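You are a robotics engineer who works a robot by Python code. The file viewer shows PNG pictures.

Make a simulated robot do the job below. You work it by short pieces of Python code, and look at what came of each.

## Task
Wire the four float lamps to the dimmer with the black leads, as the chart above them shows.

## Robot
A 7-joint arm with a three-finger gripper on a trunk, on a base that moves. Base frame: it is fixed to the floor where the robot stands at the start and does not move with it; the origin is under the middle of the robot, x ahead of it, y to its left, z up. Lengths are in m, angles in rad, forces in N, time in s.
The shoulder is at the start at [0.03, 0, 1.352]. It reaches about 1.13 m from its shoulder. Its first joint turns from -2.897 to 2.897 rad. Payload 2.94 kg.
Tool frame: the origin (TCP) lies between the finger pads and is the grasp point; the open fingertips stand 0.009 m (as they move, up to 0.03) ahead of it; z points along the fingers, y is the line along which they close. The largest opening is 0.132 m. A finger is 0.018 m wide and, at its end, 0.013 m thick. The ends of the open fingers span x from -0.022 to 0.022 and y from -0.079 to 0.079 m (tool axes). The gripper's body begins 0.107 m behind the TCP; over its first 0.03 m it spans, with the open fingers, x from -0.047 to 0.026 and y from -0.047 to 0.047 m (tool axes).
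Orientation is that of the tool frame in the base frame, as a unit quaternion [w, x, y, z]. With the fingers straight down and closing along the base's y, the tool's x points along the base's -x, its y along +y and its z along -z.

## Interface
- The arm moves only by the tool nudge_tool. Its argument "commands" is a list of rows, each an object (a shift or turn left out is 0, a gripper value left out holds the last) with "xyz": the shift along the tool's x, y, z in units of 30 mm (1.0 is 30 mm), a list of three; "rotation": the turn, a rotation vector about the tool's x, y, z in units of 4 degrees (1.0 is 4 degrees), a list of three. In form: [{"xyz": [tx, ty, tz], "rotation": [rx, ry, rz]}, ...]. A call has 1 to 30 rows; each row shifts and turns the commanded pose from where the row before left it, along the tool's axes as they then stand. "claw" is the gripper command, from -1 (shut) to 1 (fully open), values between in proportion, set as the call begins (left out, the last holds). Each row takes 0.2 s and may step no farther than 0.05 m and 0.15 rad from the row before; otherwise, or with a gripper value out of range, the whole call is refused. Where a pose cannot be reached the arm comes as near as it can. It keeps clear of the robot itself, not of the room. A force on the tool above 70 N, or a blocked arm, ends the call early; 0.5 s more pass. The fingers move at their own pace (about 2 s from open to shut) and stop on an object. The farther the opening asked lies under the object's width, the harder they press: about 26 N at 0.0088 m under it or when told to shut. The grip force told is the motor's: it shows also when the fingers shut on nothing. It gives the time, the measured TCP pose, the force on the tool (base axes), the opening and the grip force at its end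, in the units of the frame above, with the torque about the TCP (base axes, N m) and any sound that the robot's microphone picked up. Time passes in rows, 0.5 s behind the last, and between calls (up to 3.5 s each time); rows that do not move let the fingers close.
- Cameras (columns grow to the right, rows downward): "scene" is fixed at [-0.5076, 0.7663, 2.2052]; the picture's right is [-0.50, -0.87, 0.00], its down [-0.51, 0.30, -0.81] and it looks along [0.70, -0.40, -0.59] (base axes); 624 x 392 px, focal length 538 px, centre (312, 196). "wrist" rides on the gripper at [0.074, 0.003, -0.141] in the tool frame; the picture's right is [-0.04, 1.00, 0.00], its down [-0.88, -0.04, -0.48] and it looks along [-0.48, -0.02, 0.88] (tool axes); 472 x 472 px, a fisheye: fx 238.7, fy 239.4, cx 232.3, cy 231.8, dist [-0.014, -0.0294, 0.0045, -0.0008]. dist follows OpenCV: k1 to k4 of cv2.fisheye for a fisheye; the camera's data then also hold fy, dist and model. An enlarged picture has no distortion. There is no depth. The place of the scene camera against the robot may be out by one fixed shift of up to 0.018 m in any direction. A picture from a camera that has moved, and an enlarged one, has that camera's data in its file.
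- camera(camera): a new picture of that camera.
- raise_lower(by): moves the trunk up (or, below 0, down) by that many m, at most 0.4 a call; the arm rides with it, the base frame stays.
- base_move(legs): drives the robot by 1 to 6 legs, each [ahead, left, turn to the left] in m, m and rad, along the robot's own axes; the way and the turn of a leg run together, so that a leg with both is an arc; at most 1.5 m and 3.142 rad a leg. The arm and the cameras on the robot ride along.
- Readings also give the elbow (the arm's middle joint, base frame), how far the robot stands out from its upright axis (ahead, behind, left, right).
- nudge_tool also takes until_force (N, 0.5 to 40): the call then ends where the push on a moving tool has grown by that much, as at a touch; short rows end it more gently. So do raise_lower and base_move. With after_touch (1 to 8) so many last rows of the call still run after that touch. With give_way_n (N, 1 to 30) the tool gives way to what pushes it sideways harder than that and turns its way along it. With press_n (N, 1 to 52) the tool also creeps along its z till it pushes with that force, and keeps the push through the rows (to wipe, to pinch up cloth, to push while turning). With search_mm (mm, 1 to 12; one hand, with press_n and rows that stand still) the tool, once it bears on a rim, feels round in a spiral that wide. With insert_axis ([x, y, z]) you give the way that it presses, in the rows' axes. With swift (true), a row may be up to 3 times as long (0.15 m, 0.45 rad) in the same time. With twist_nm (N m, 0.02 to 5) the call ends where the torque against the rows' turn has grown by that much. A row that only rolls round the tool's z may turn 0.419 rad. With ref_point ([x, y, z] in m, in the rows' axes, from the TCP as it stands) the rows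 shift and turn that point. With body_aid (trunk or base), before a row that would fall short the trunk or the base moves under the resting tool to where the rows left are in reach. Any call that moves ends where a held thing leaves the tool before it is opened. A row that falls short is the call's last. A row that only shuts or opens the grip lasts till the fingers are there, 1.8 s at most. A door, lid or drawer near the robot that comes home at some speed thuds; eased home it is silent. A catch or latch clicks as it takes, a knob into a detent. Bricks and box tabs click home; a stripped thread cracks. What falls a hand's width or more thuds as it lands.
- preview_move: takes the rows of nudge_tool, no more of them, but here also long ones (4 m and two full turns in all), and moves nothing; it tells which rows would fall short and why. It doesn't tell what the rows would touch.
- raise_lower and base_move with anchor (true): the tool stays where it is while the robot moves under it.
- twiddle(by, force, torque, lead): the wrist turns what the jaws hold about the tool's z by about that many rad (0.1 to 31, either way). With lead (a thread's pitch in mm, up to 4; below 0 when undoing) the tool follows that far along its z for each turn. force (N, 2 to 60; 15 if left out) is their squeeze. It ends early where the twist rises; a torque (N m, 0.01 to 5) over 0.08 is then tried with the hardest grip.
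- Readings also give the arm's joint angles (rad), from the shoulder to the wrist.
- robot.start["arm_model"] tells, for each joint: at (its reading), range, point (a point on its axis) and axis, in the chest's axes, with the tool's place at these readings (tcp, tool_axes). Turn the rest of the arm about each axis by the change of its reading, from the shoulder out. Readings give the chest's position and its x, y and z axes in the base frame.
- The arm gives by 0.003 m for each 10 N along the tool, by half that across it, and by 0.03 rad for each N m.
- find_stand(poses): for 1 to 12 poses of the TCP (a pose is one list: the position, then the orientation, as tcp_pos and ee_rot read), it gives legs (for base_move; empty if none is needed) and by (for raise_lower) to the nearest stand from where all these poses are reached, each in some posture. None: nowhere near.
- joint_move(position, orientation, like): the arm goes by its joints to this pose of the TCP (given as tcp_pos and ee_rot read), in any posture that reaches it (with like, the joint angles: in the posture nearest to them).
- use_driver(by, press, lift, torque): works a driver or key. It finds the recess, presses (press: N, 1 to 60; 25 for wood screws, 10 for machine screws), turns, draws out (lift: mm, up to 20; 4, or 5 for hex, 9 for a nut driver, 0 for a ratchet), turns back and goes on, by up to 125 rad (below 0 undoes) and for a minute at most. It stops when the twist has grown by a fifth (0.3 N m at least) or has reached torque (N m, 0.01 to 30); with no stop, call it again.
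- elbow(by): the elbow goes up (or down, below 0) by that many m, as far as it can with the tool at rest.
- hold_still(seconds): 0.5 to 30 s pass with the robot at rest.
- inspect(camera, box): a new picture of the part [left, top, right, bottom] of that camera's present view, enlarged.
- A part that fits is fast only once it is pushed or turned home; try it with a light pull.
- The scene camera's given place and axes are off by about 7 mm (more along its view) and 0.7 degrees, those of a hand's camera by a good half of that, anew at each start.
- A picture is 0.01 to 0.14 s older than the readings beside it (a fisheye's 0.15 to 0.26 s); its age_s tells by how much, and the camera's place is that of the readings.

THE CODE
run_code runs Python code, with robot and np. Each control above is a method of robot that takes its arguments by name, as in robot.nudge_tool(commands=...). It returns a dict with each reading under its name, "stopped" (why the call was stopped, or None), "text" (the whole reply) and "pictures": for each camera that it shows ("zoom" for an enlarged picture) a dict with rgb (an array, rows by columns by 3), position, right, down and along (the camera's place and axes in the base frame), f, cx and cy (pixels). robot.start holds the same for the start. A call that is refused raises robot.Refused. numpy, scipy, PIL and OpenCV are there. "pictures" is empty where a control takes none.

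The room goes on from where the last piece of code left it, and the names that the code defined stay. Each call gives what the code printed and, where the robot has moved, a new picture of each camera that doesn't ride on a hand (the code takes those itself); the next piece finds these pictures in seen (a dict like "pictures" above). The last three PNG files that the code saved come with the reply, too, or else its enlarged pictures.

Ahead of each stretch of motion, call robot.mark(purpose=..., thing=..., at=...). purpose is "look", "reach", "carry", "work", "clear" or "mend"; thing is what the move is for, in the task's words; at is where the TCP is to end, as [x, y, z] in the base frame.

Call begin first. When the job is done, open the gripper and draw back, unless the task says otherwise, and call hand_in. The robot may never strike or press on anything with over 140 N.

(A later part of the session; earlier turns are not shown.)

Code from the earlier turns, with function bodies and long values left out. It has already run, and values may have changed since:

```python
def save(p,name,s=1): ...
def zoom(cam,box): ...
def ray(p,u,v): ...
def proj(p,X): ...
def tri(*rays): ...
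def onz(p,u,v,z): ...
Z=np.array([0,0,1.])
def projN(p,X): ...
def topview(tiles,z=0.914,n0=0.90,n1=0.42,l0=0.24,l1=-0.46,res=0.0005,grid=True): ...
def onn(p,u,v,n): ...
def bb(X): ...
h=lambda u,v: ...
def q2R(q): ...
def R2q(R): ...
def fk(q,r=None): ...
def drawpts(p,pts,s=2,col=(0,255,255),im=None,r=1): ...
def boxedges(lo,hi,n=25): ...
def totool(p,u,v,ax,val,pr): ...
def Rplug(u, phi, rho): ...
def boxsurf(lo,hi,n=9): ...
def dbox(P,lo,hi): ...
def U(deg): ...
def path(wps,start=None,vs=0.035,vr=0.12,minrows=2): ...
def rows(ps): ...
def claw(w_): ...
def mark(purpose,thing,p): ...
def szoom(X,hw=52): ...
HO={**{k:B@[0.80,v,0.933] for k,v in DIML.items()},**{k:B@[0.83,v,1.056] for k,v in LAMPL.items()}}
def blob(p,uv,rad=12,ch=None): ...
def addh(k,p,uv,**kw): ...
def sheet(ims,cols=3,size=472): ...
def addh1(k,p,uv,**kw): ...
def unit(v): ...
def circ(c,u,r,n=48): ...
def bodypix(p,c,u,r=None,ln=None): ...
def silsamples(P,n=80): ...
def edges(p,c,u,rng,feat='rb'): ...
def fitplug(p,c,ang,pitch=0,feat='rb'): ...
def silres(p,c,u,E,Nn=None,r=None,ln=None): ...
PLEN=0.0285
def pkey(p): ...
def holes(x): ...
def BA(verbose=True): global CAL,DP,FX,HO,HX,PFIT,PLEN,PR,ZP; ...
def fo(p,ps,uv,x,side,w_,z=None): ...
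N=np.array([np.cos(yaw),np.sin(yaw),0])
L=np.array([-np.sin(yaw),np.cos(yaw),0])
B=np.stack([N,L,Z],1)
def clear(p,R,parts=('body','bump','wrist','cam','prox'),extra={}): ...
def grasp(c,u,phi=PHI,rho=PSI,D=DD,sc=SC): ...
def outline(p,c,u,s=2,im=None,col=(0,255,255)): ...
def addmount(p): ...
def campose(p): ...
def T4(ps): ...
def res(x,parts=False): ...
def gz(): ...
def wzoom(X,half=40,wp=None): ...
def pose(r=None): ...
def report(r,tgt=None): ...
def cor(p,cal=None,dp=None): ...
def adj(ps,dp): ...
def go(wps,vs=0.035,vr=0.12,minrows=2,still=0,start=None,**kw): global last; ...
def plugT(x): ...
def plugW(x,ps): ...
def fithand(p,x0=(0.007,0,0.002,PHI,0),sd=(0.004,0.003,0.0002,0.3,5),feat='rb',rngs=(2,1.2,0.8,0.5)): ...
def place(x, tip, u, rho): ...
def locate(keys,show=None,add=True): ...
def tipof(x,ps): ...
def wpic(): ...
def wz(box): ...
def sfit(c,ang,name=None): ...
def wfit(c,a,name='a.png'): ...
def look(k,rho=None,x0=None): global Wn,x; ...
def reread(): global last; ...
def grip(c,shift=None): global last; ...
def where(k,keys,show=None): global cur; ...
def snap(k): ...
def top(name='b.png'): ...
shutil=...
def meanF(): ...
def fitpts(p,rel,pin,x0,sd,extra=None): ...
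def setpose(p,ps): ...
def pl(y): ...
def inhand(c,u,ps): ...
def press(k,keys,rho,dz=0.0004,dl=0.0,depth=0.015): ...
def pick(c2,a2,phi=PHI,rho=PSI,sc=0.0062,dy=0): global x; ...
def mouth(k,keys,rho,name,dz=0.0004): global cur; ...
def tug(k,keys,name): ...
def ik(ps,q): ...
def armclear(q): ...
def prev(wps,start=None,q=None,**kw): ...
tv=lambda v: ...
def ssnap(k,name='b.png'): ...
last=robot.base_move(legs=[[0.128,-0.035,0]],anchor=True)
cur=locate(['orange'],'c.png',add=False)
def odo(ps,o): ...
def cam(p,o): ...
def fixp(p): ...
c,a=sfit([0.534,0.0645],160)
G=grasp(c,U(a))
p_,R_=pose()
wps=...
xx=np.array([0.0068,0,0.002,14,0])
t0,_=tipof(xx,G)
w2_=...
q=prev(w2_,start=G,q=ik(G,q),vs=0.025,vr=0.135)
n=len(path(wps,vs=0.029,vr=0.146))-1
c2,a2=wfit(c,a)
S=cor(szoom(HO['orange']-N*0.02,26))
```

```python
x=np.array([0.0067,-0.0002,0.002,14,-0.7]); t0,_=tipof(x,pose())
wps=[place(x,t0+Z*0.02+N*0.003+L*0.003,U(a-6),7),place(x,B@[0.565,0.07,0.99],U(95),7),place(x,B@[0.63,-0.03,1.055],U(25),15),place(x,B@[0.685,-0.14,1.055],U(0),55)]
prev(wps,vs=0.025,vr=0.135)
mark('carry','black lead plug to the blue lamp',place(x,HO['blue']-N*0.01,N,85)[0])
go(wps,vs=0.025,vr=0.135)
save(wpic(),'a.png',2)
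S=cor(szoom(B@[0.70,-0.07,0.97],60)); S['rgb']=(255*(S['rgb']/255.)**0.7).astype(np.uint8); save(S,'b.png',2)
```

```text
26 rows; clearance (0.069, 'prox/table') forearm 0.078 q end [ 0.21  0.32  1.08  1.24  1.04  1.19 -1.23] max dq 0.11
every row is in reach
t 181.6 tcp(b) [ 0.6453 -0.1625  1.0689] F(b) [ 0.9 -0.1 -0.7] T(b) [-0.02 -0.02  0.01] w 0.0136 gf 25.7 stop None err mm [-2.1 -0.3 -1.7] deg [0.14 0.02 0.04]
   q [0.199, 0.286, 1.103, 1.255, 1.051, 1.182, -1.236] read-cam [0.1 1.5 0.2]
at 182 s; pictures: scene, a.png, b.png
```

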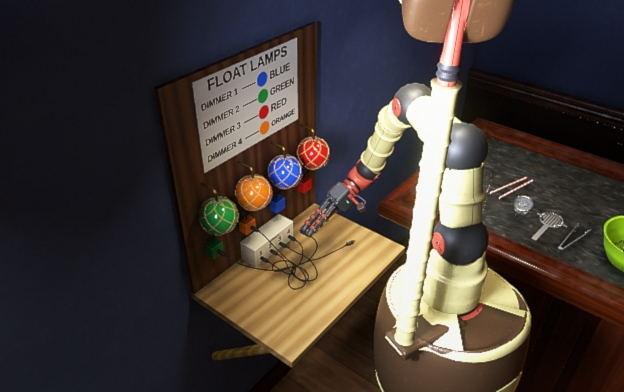

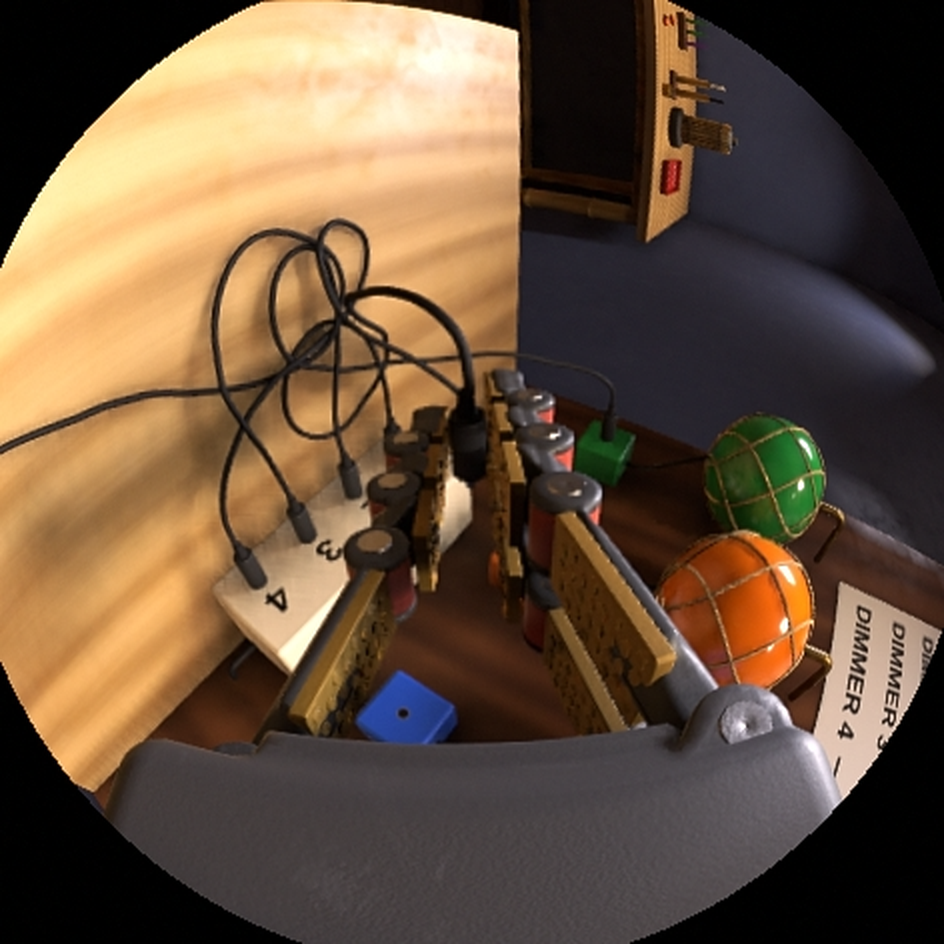

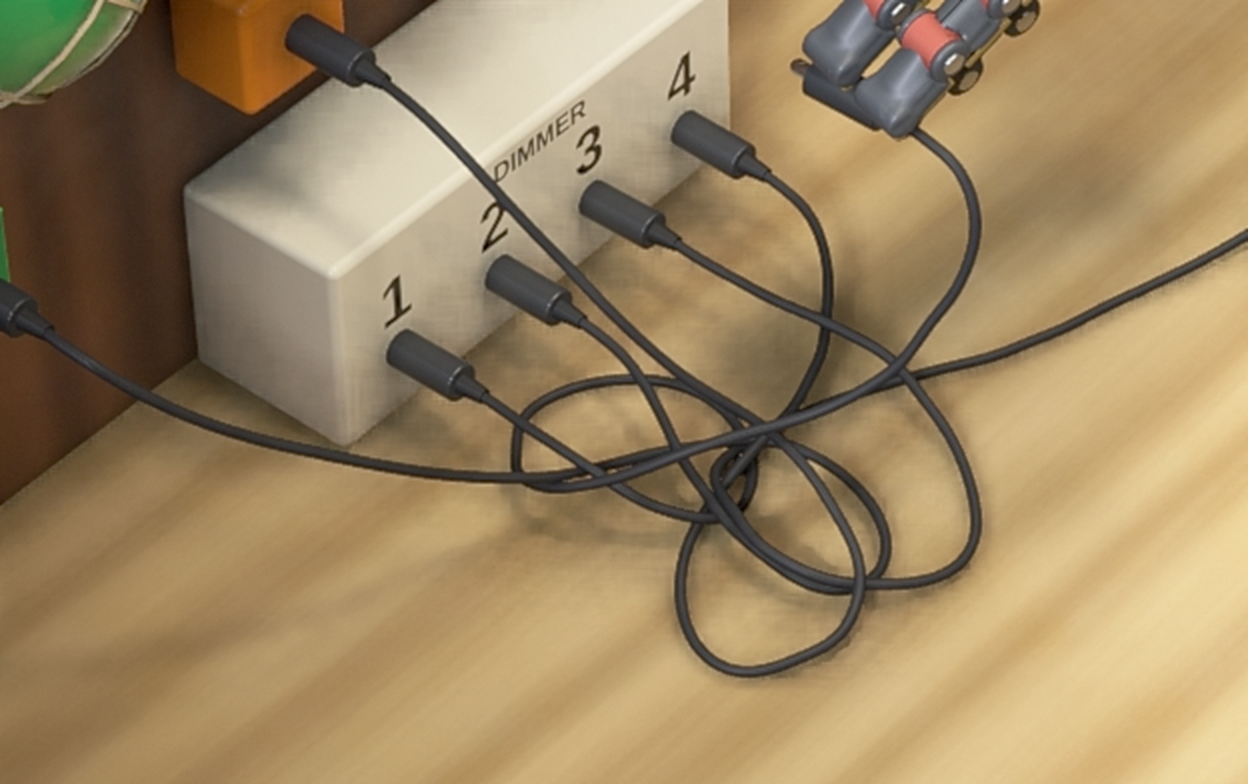

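```python
wps=[place(x,B@[0.74,-0.197,1.05],U(0),78),place(x,HO['blue']-N*0.04,N,85),place(x,HO['blue']-N*0.010+Z*0.0005,N,85)]
prev(wps,vs=0.015)
go(wps,vs=0.015,until_force=5,still=2)
look('blue')
S=cor(szoom(B@[0.72,-0.09,0.97],60)); S['rgb']=(255*(S['rgb']/255.)**0.7).astype(np.uint8); save(S,'c.png',2)
```

```text
13 rows; clearance (0.029, 'bump/bred') forearm 0.075 q end [ 0.25  1.09  0.71  0.65  1.23  1.74 -0.95] max dq 0.09
every row is in reach
t 188.6 tcp(b) [ 0.7747 -0.2385  1.0516] F(b) [-0.4  0.1 -0.3] T(b) [0.   0.03 0.01] w 0.0136 gf 26.4 stop None err mm [ 1.3 -2.4  1.7] deg [ 0.41 -0.21 -0.61]
   q [0.248, 1.045, 0.744, 0.672, 1.237, 1.735, -0.972] read-cam [ 0.1  1.3 -0.1]
   > mean force: [-0.15, 0.19, 0.14]
in hand s,y,D mm [ 6.46 -0.13  1.97] pitch,yaw [14.  -0.4] inl 45 54
at 189 s; pictures: scene, a.png, b.png, c.png
```

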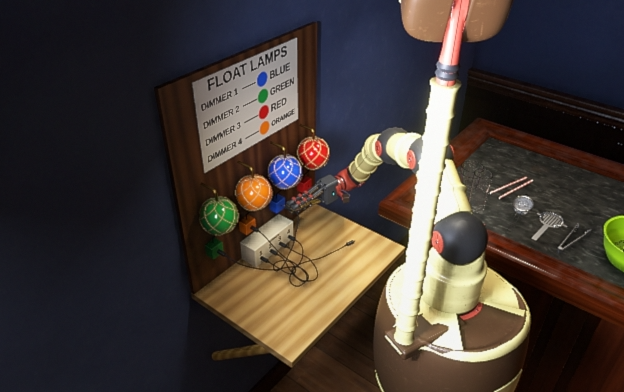

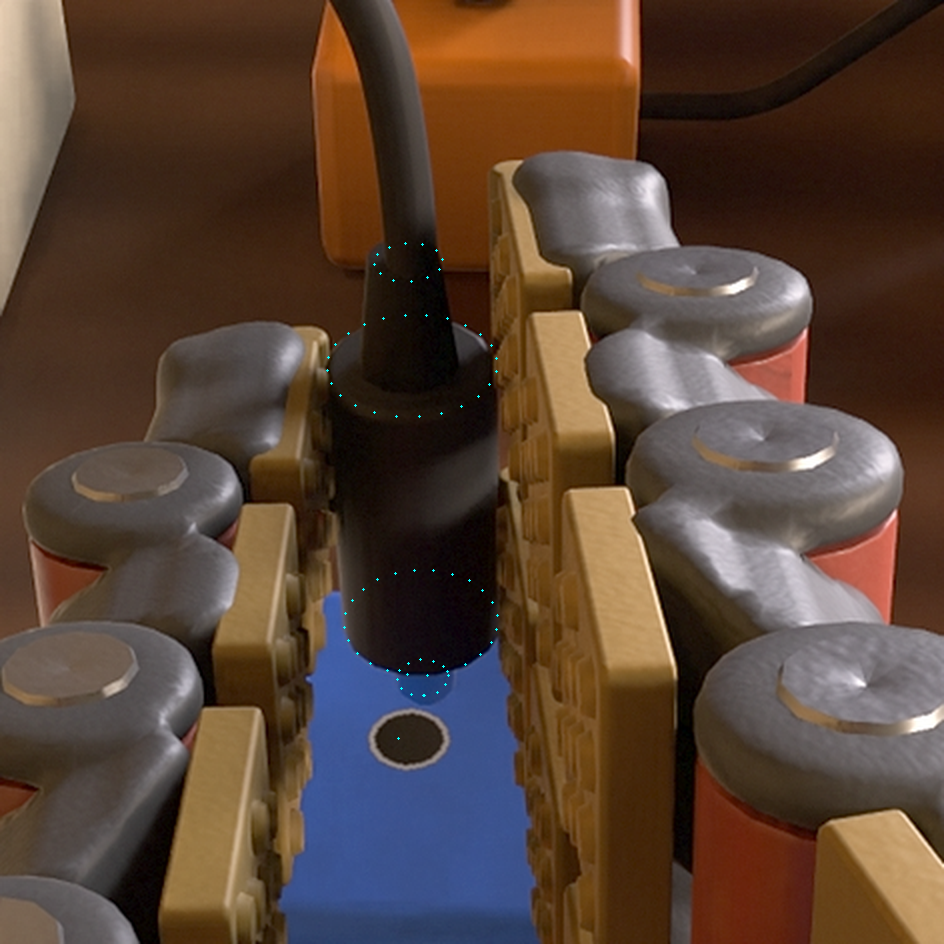

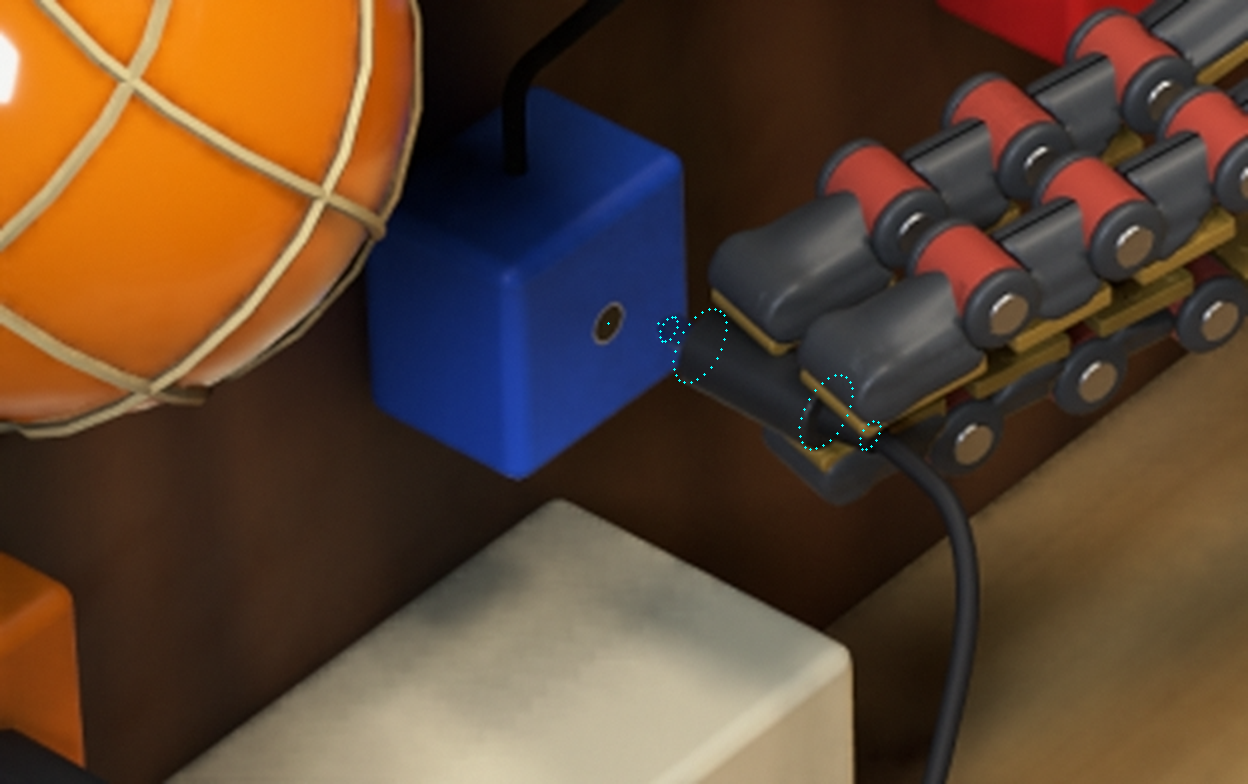

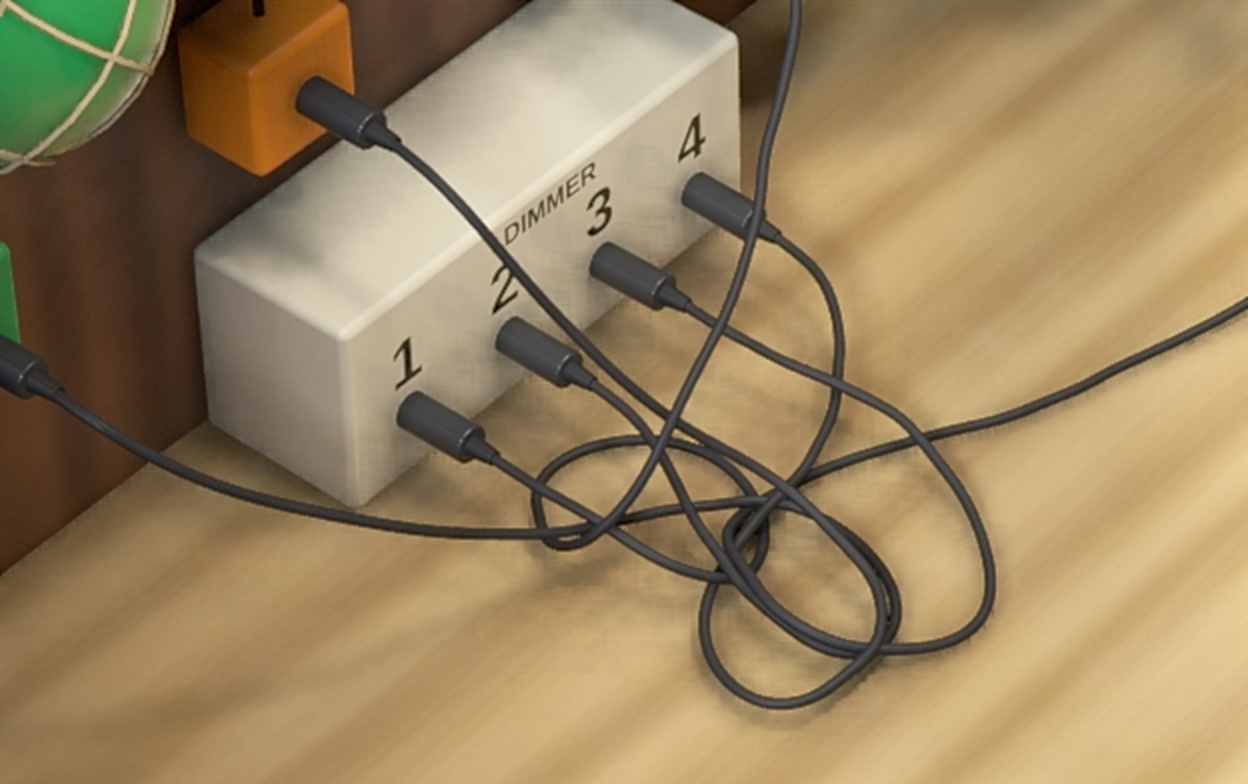

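```python
e=mouth('blue',['blue'],85,'black lead plug into the blue lamp'); ssnap('blue')
```

```text
locate ['blue'] dp mm [-0.02 -0.06 -0.89] [-0.0002  0.0002 -0.    ] res [-0.2  0. ]
tip-hole mm [-8.72 -2.8   1.77] [ 0.9999 -0.0104  0.0081]
t 190.2 tcp(b) [ 0.7787 -0.2365  1.0477] F(b) [-0.4  0.5 -0.2] T(b) [ 0.01 -0.03  0.01] w 0.0136 gf 25.5 stop None err mm [-1.  -0.4 -2.1] deg [0.12 0.02 0.  ]
   q [0.241, 1.066, 0.728, 0.656, 1.232, 1.733, -0.956] read-cam [-0.   1.3  0.3]
   > mean force: [-0.44, 0.29, -0.49]
locate ['blue'] dp mm [ 0.54 -0.59 -0.29] [-0.0001  0.0001 -0.0002] res [-0.1  0.2]
tip-hole mm [-4.46 -1.02 -2.  ] [ 1.     -0.0002 -0.0005]
at 190 s; pictures: scene, c.png, a.png, b.png
```

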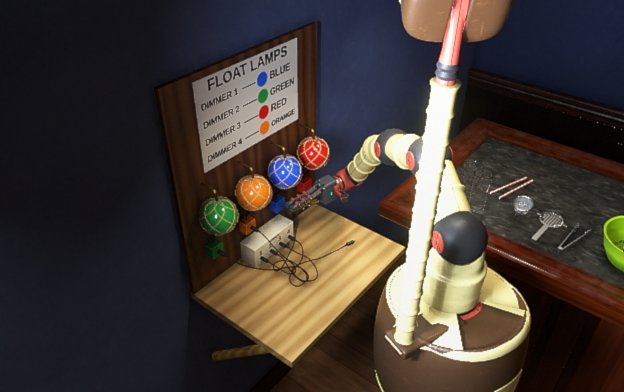

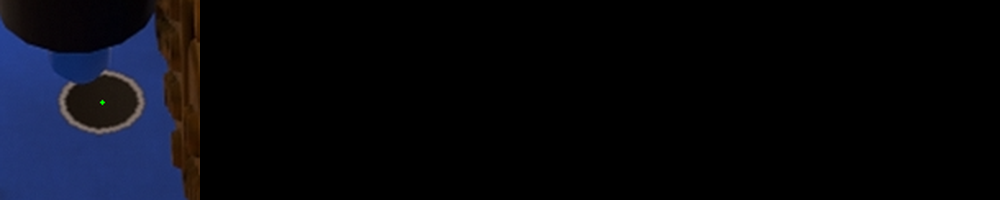

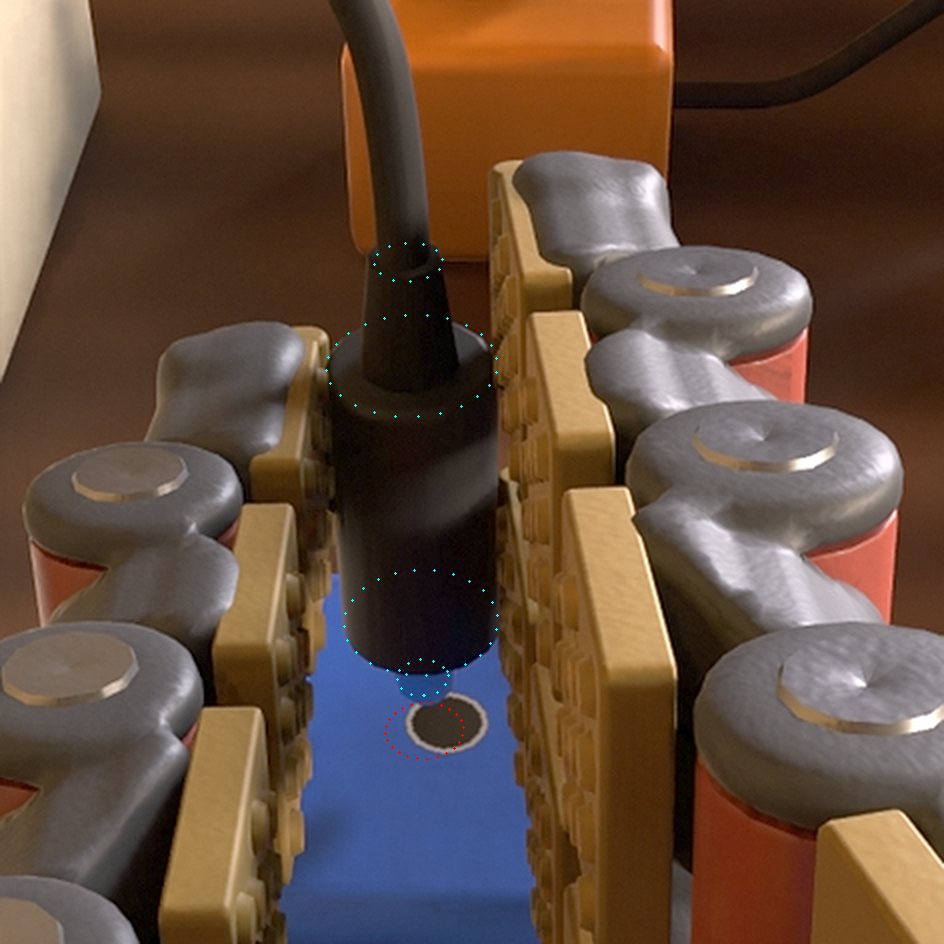

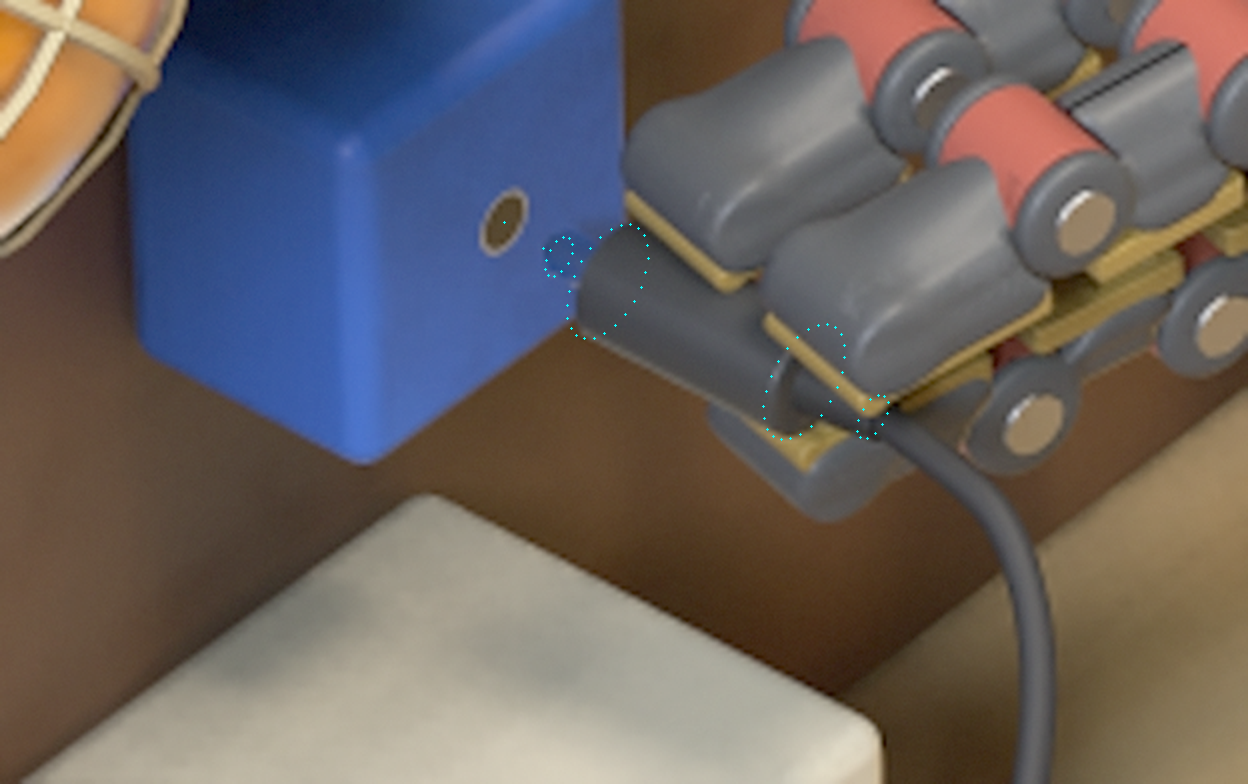

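```python
cur=(cur[0]-N*0.0005-L*0.0005,cur[1])
go([place(x,HO['blue']-N*0.0032,N,85)],start=cur,vs=0.002,until_force=6,still=3)
e=where('blue',['blue']); snap('blue'); ssnap('blue'); shutil.copy('a.png','c.png')
if np.hypot(e[1]-0.0005,e[2])<0.0011:
    sn=press('blue',[],85,dz=0.0003,dl=0.0004,depth=0.0145); ssnap('blue')
    if sn: tug('blue',[],'the plug in the blue lamp')
    top('a.png')
```

```text
t 191.8 tcp(b) [ 0.781  -0.2341  1.051 ] F(b) [-0.6 -0.4  0. ] T(b) [0.   0.01 0.  ] w 0.0136 gf 25.5 stop None err mm [0.5 2.  1.6] deg [-0.3  -0.19  0.54]
   q [0.234, 1.065, 0.724, 0.654, 1.229, 1.735, -0.956] read-cam [-0.1  1.2 -0. ]
   > mean force: [-0.14, 0.03, -0.22]
locate ['blue'] dp mm [ 0.66 -0.75 -0.66] [-0.0002  0.0001 -0.0003] res [-0.2  0.2]
tip-hole mm [-2.32  1.56  0.87] [1.     0.0092 0.0032]
at 192 s; pictures: scene, a.png, b.png, c.png
```

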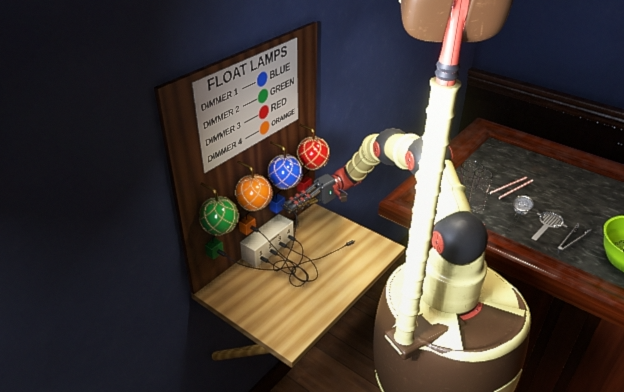

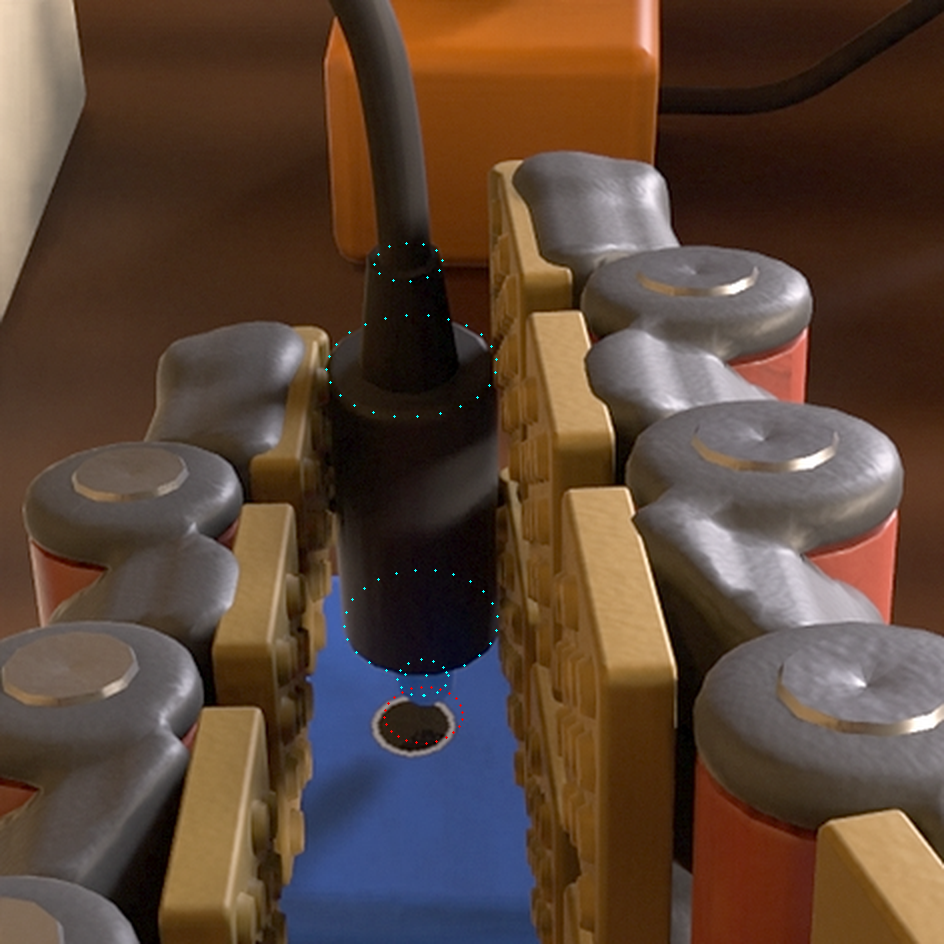

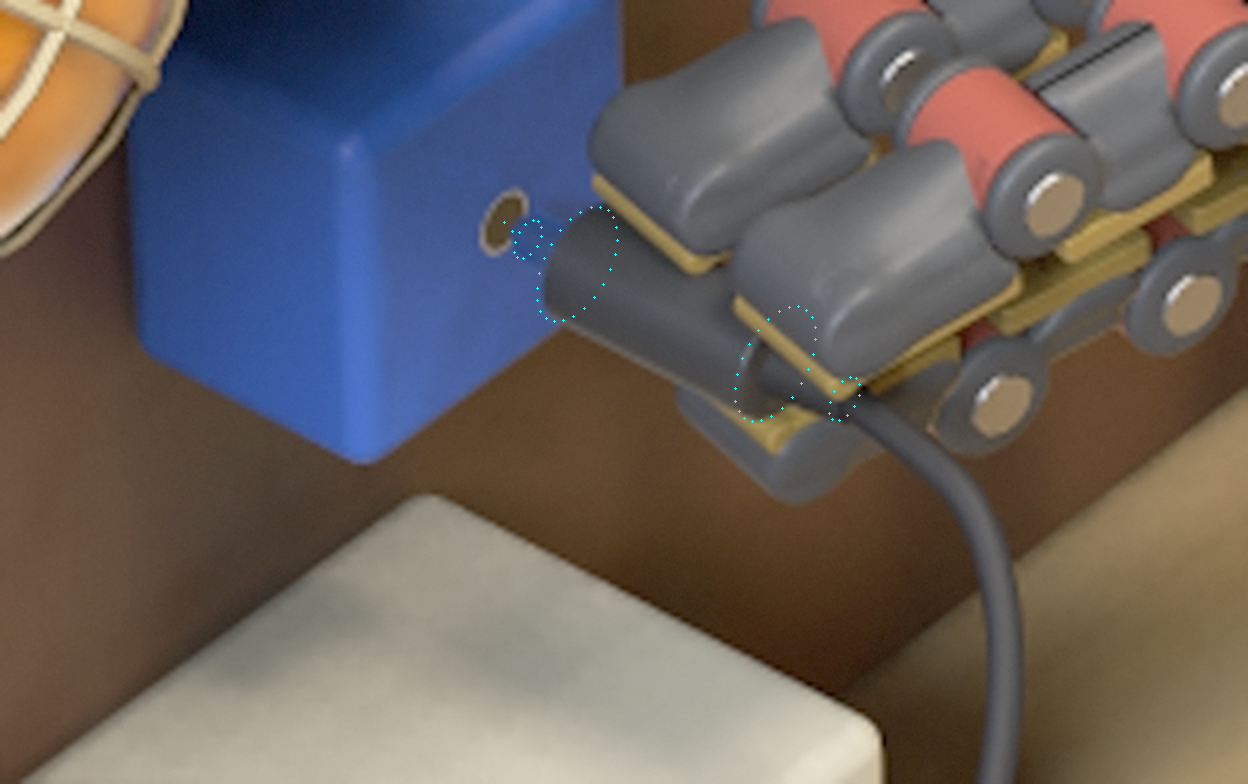

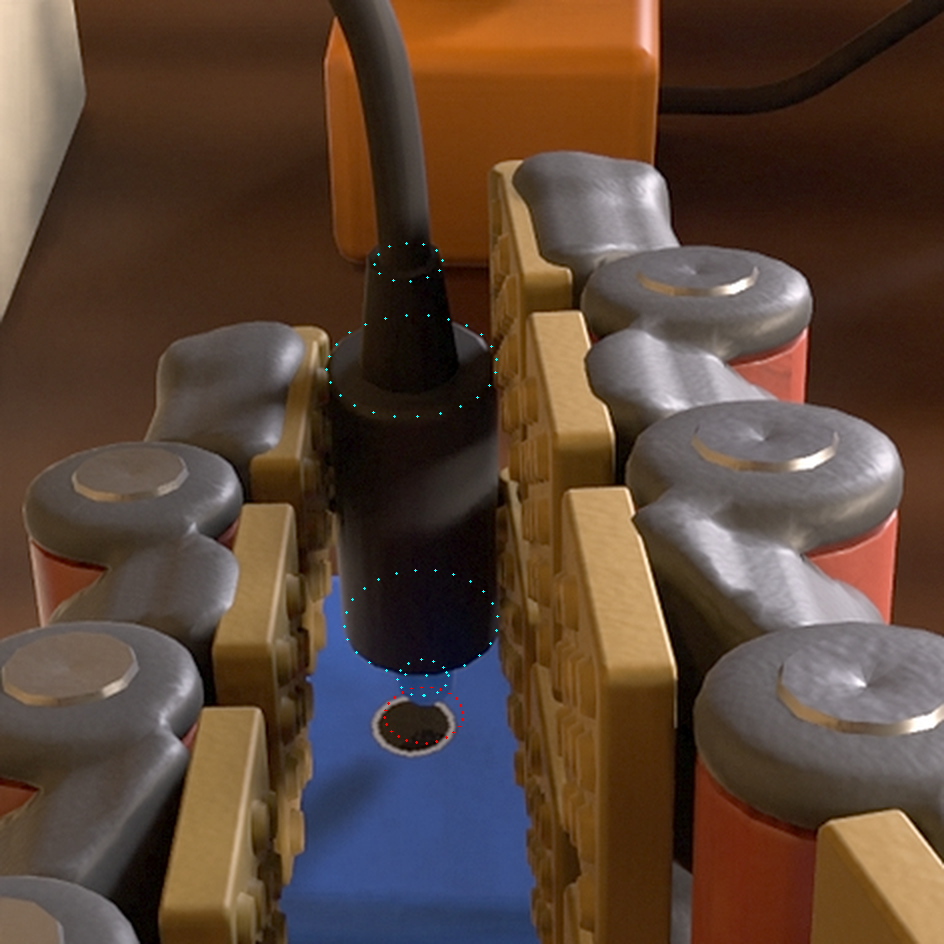

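```python
def press2(k,e,corr,depth=0.0143):
    p_,R_=cur; d=L*corr[0]+Z*corr[1]
    go([(p_+d+N*(-e[0]-0.0005),R_),(p_+d+N*(depth-e[0]),R_)],start=cur,vs=0.002,until_force=18,still=2)
    sn='snap' in last['text']; where(k,[]); print('snap',sn,meanF()); snap(k); ssnap(k); return sn
sn=press2('blue',e,(-0.0006,-0.0003),depth=0.0147)
if sn: tug('blue',[],'the plug in the blue lamp')
top('c.png')
```

```text
t 194.6 tcp(b) [ 0.7932 -0.2362  1.0505] F(b) [-14.9   2.5   1.9] T(b) [-0.   -0.09  0.42] w 0.0136 gf 25.7 stop None err mm [-5.5 -0.7  0.5] deg [0.1  0.17 0.54]
   q [0.222, 1.126, 0.672, 0.607, 1.237, 1.747, -0.915] read-cam [-0.2  1.2  0.4]
   > mean force: [-14.19, -3.67, 1.43]
   > heard: snap
locate [] dp mm [0. 0. 0.] [0. 0. 0.] res []
tip-hole mm [8.96 0.61 1.01] [0.9998 0.0186 0.0003]
snap True [-14.5528   1.7437   1.43  ]
t 196.4 tcp(b) [ 0.7927 -0.235   1.0504] F(b) [ 2.9 -3.1 -0.6] T(b) [ 0.02 -0.03 -0.14] w 0.0136 gf 26.1 stop None err mm [ 7.5  1.2 -0.2] deg [-0.08 -0.04 -1.22]
   q [0.227, 1.084, 0.705, 0.641, 1.244, 1.726, -0.939] read-cam [-0.   1.2  0.2]
   > mean force: [3.21, -0.55, -1.04]
locate [] dp mm [0. 0. 0.] [0. 0. 0.] res []
tip-hole mm [9.02 0.97 0.82] [ 1.     -0.0027  0.001 ]
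pull [ 2.79   -1.6801 -1.04  ]
at 196 s; pictures: scene, a.png, b.png, c.png
```

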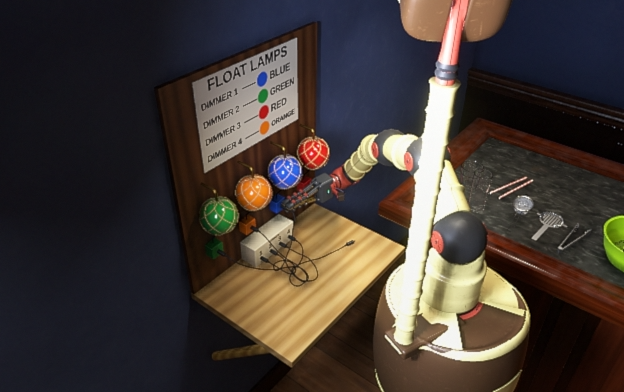

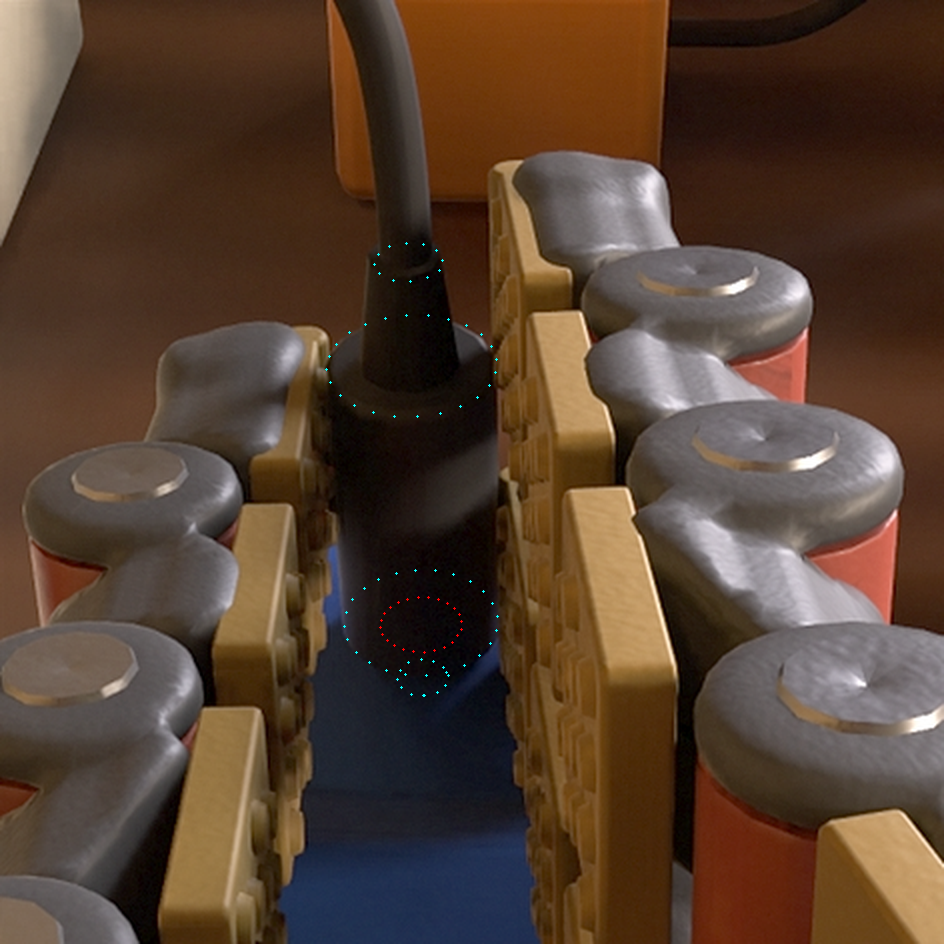

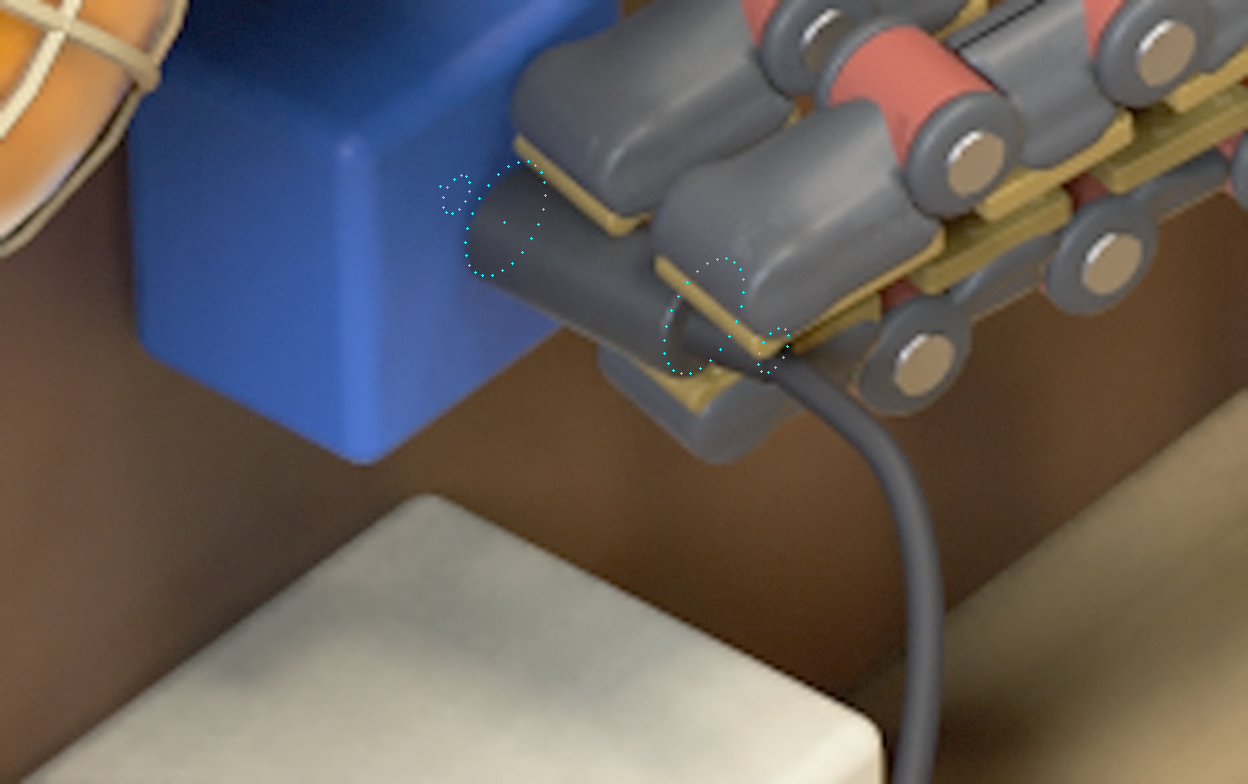

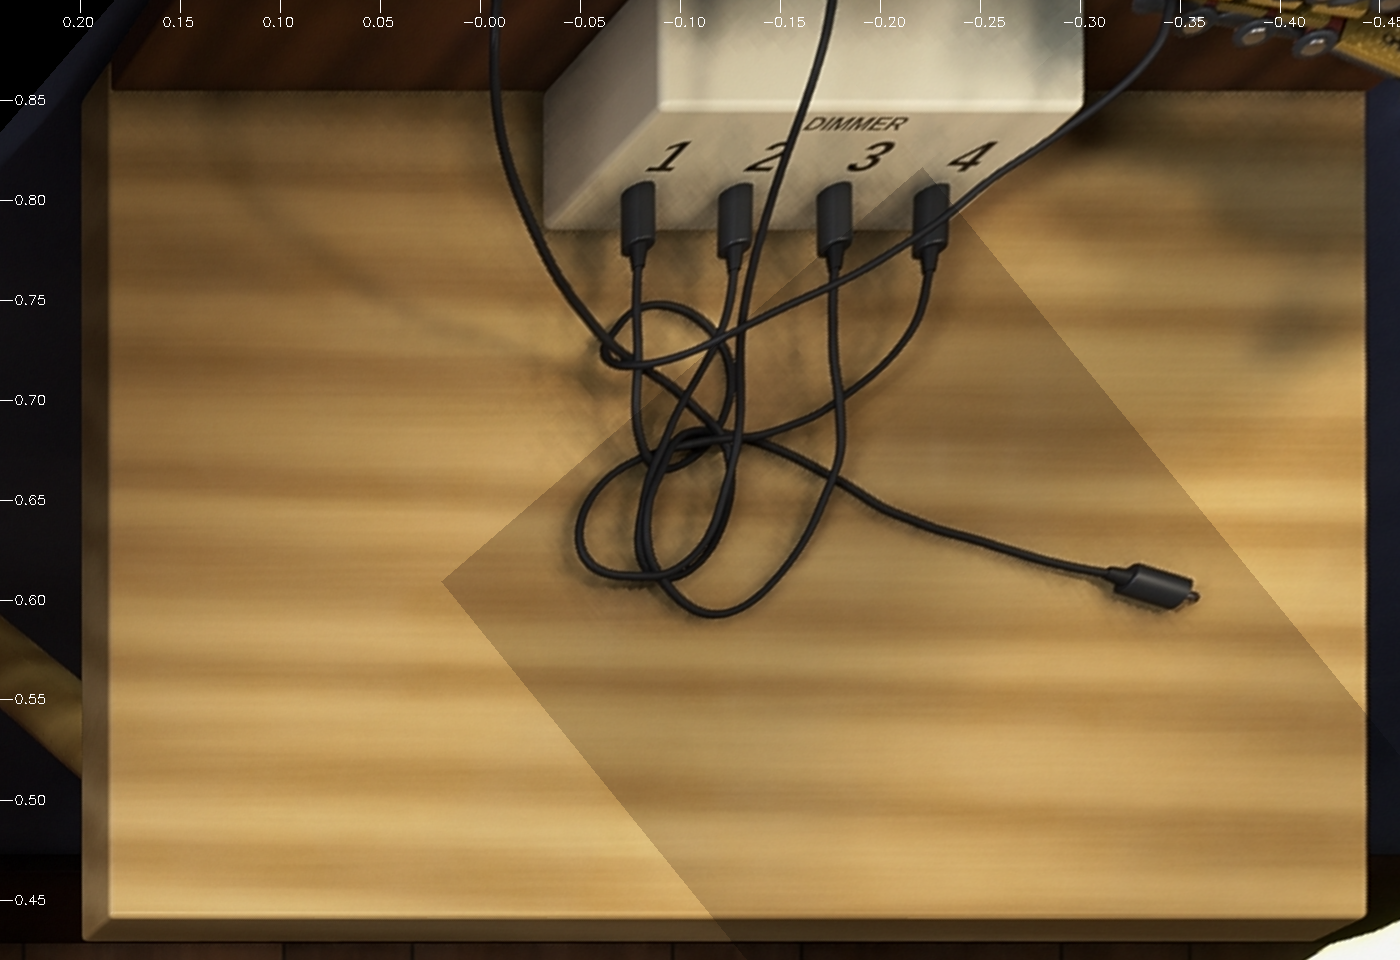

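```python
ODO=np.array([-0.0001,-0.002,0.002])
c,a=sfit([0.607,-0.337],-108,'b.png')
G=grasp(c,U(a)); p_,R_=pose()
wps=[(p_-R_[:,2]*0.025-N*0.008,R_),(B@[0.735,-0.285,1.058],Rplug(U(-8),14,70)),(B@[0.655,-0.315,1.025],Rplug(U(-55),14,25)),(G[0]+Z*0.04,G[1]),(G[0]+Z*0.010,G[1])]
q=prev(wps,vs=0.025)
t0,_=tipof(xx,G)
for rho in (52,58,65):
    w2_=[place(xx,t0+Z*0.02+N*0.002,U(a+3),8),place(xx,B@[0.675,-0.355,0.99],U(-52),24),place(xx,B@[0.745,-0.358,1.04],U(-6),rho-6),place(xx,HO['red']-N*0.04,N,rho),place(xx,HO['red']+N*0.014,N,rho)]
    prev(w2_,start=G,q=ik(G,q),vs=0.02)
```

```text
scene fit [ 0.6062 -0.3348  0.9054] -106.3 62
25 rows; clearance (0.01, 'bump/bred') forearm 0.062 q end [-0.04  0.65  0.42  1.85  1.89 -0.25 -0.38] max dq 0.16
every row is in reach
23 rows; clearance (0.022, 'prox/sred') forearm 0.107 q end [ 0.32  0.96  0.78  0.37  0.84  1.53 -0.84] max dq 0.17
24 rows; clearance (0.031, 'prox/sred') forearm 0.107 q end [ 0.34  1.06  0.71  0.32  0.9   1.62 -0.81] max dq 0.16
24 rows; clearance (0.041, 'prox/sred') forearm 0.107 q end [ 0.36  1.2   0.62  0.26  0.98  1.72 -0.77] max dq 0.17
at 196 s; pictures: scene, b.png
```

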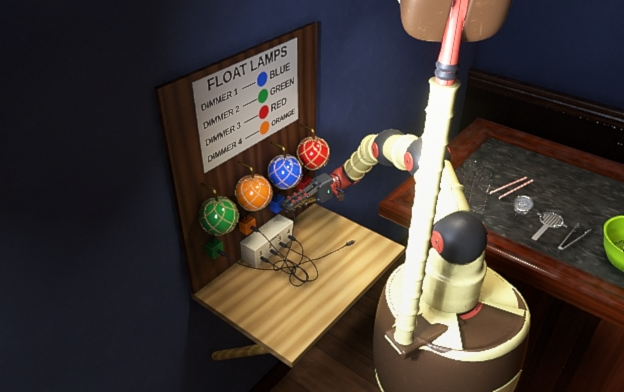

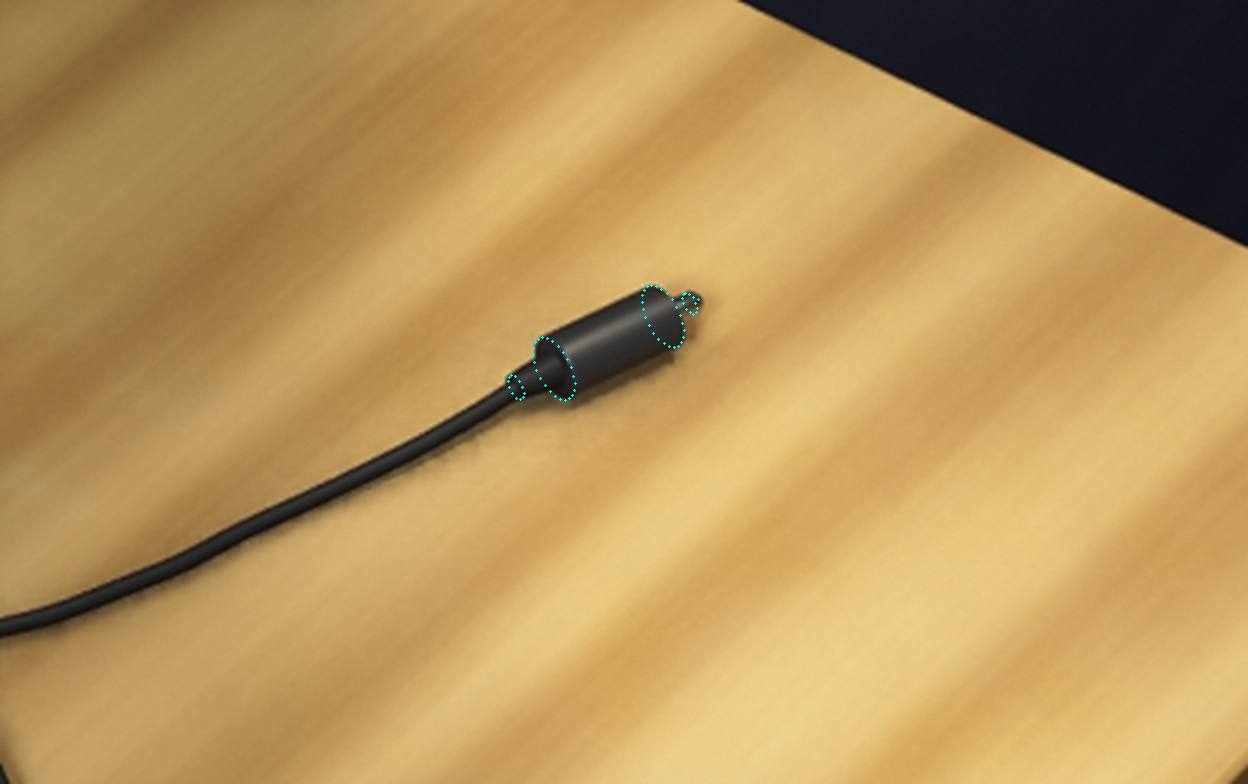

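```python
mark('clear','black lead plug in the blue lamp',wps[0][0])
grip(claw(0.027))
mark('reach','black lead plug for the red lamp',G[0])
go(wps,vs=0.025,still=2)
c2,a2=wfit(c,a)
S=cor(szoom(HO['blue']-N*0.02,26)); S['rgb']=(255*(S['rgb']/255.)**0.6).astype(np.uint8); save(outline(S,HO['blue']-N*PLEN/2,N),'b.png')
```

```text
t 197.6 tcp(b) [ 0.7897 -0.2358  1.0503] F(b) [ 0.4  0.9 -0.1] T(b) [0.01 0.02 0.01] w 0.0268 gf 0.2 stop None
   q [0.227, 1.089, 0.7, 0.637, 1.237, 1.733, -0.935] read-cam [-0.4  1.8  0.1]
   > mean force: [1.77, 0.22, -0.42]
t 203.8 tcp(b) [ 0.6069 -0.3193  0.9449] F(b) [0.6 0.7 0.6] T(b) [ 0.    0.   -0.02] w 0.0268 gf 0.0 stop None err mm [-0.2  0.7  2.7] deg [-0.1   0.15 -0.08]
   q [-0.045, 0.674, 0.368, 1.888, 1.869, -0.251, -0.347] read-cam [-0.3  2.2  0.3]
   > mean force: [-0.03, 0.01, 0.12]
wrist fit [ 0.6061 -0.3382  0.9054] -106.8 diff mm [-0.1 -3.4  0. ] 64
at 204 s; pictures: scene, a.png, b.png
```

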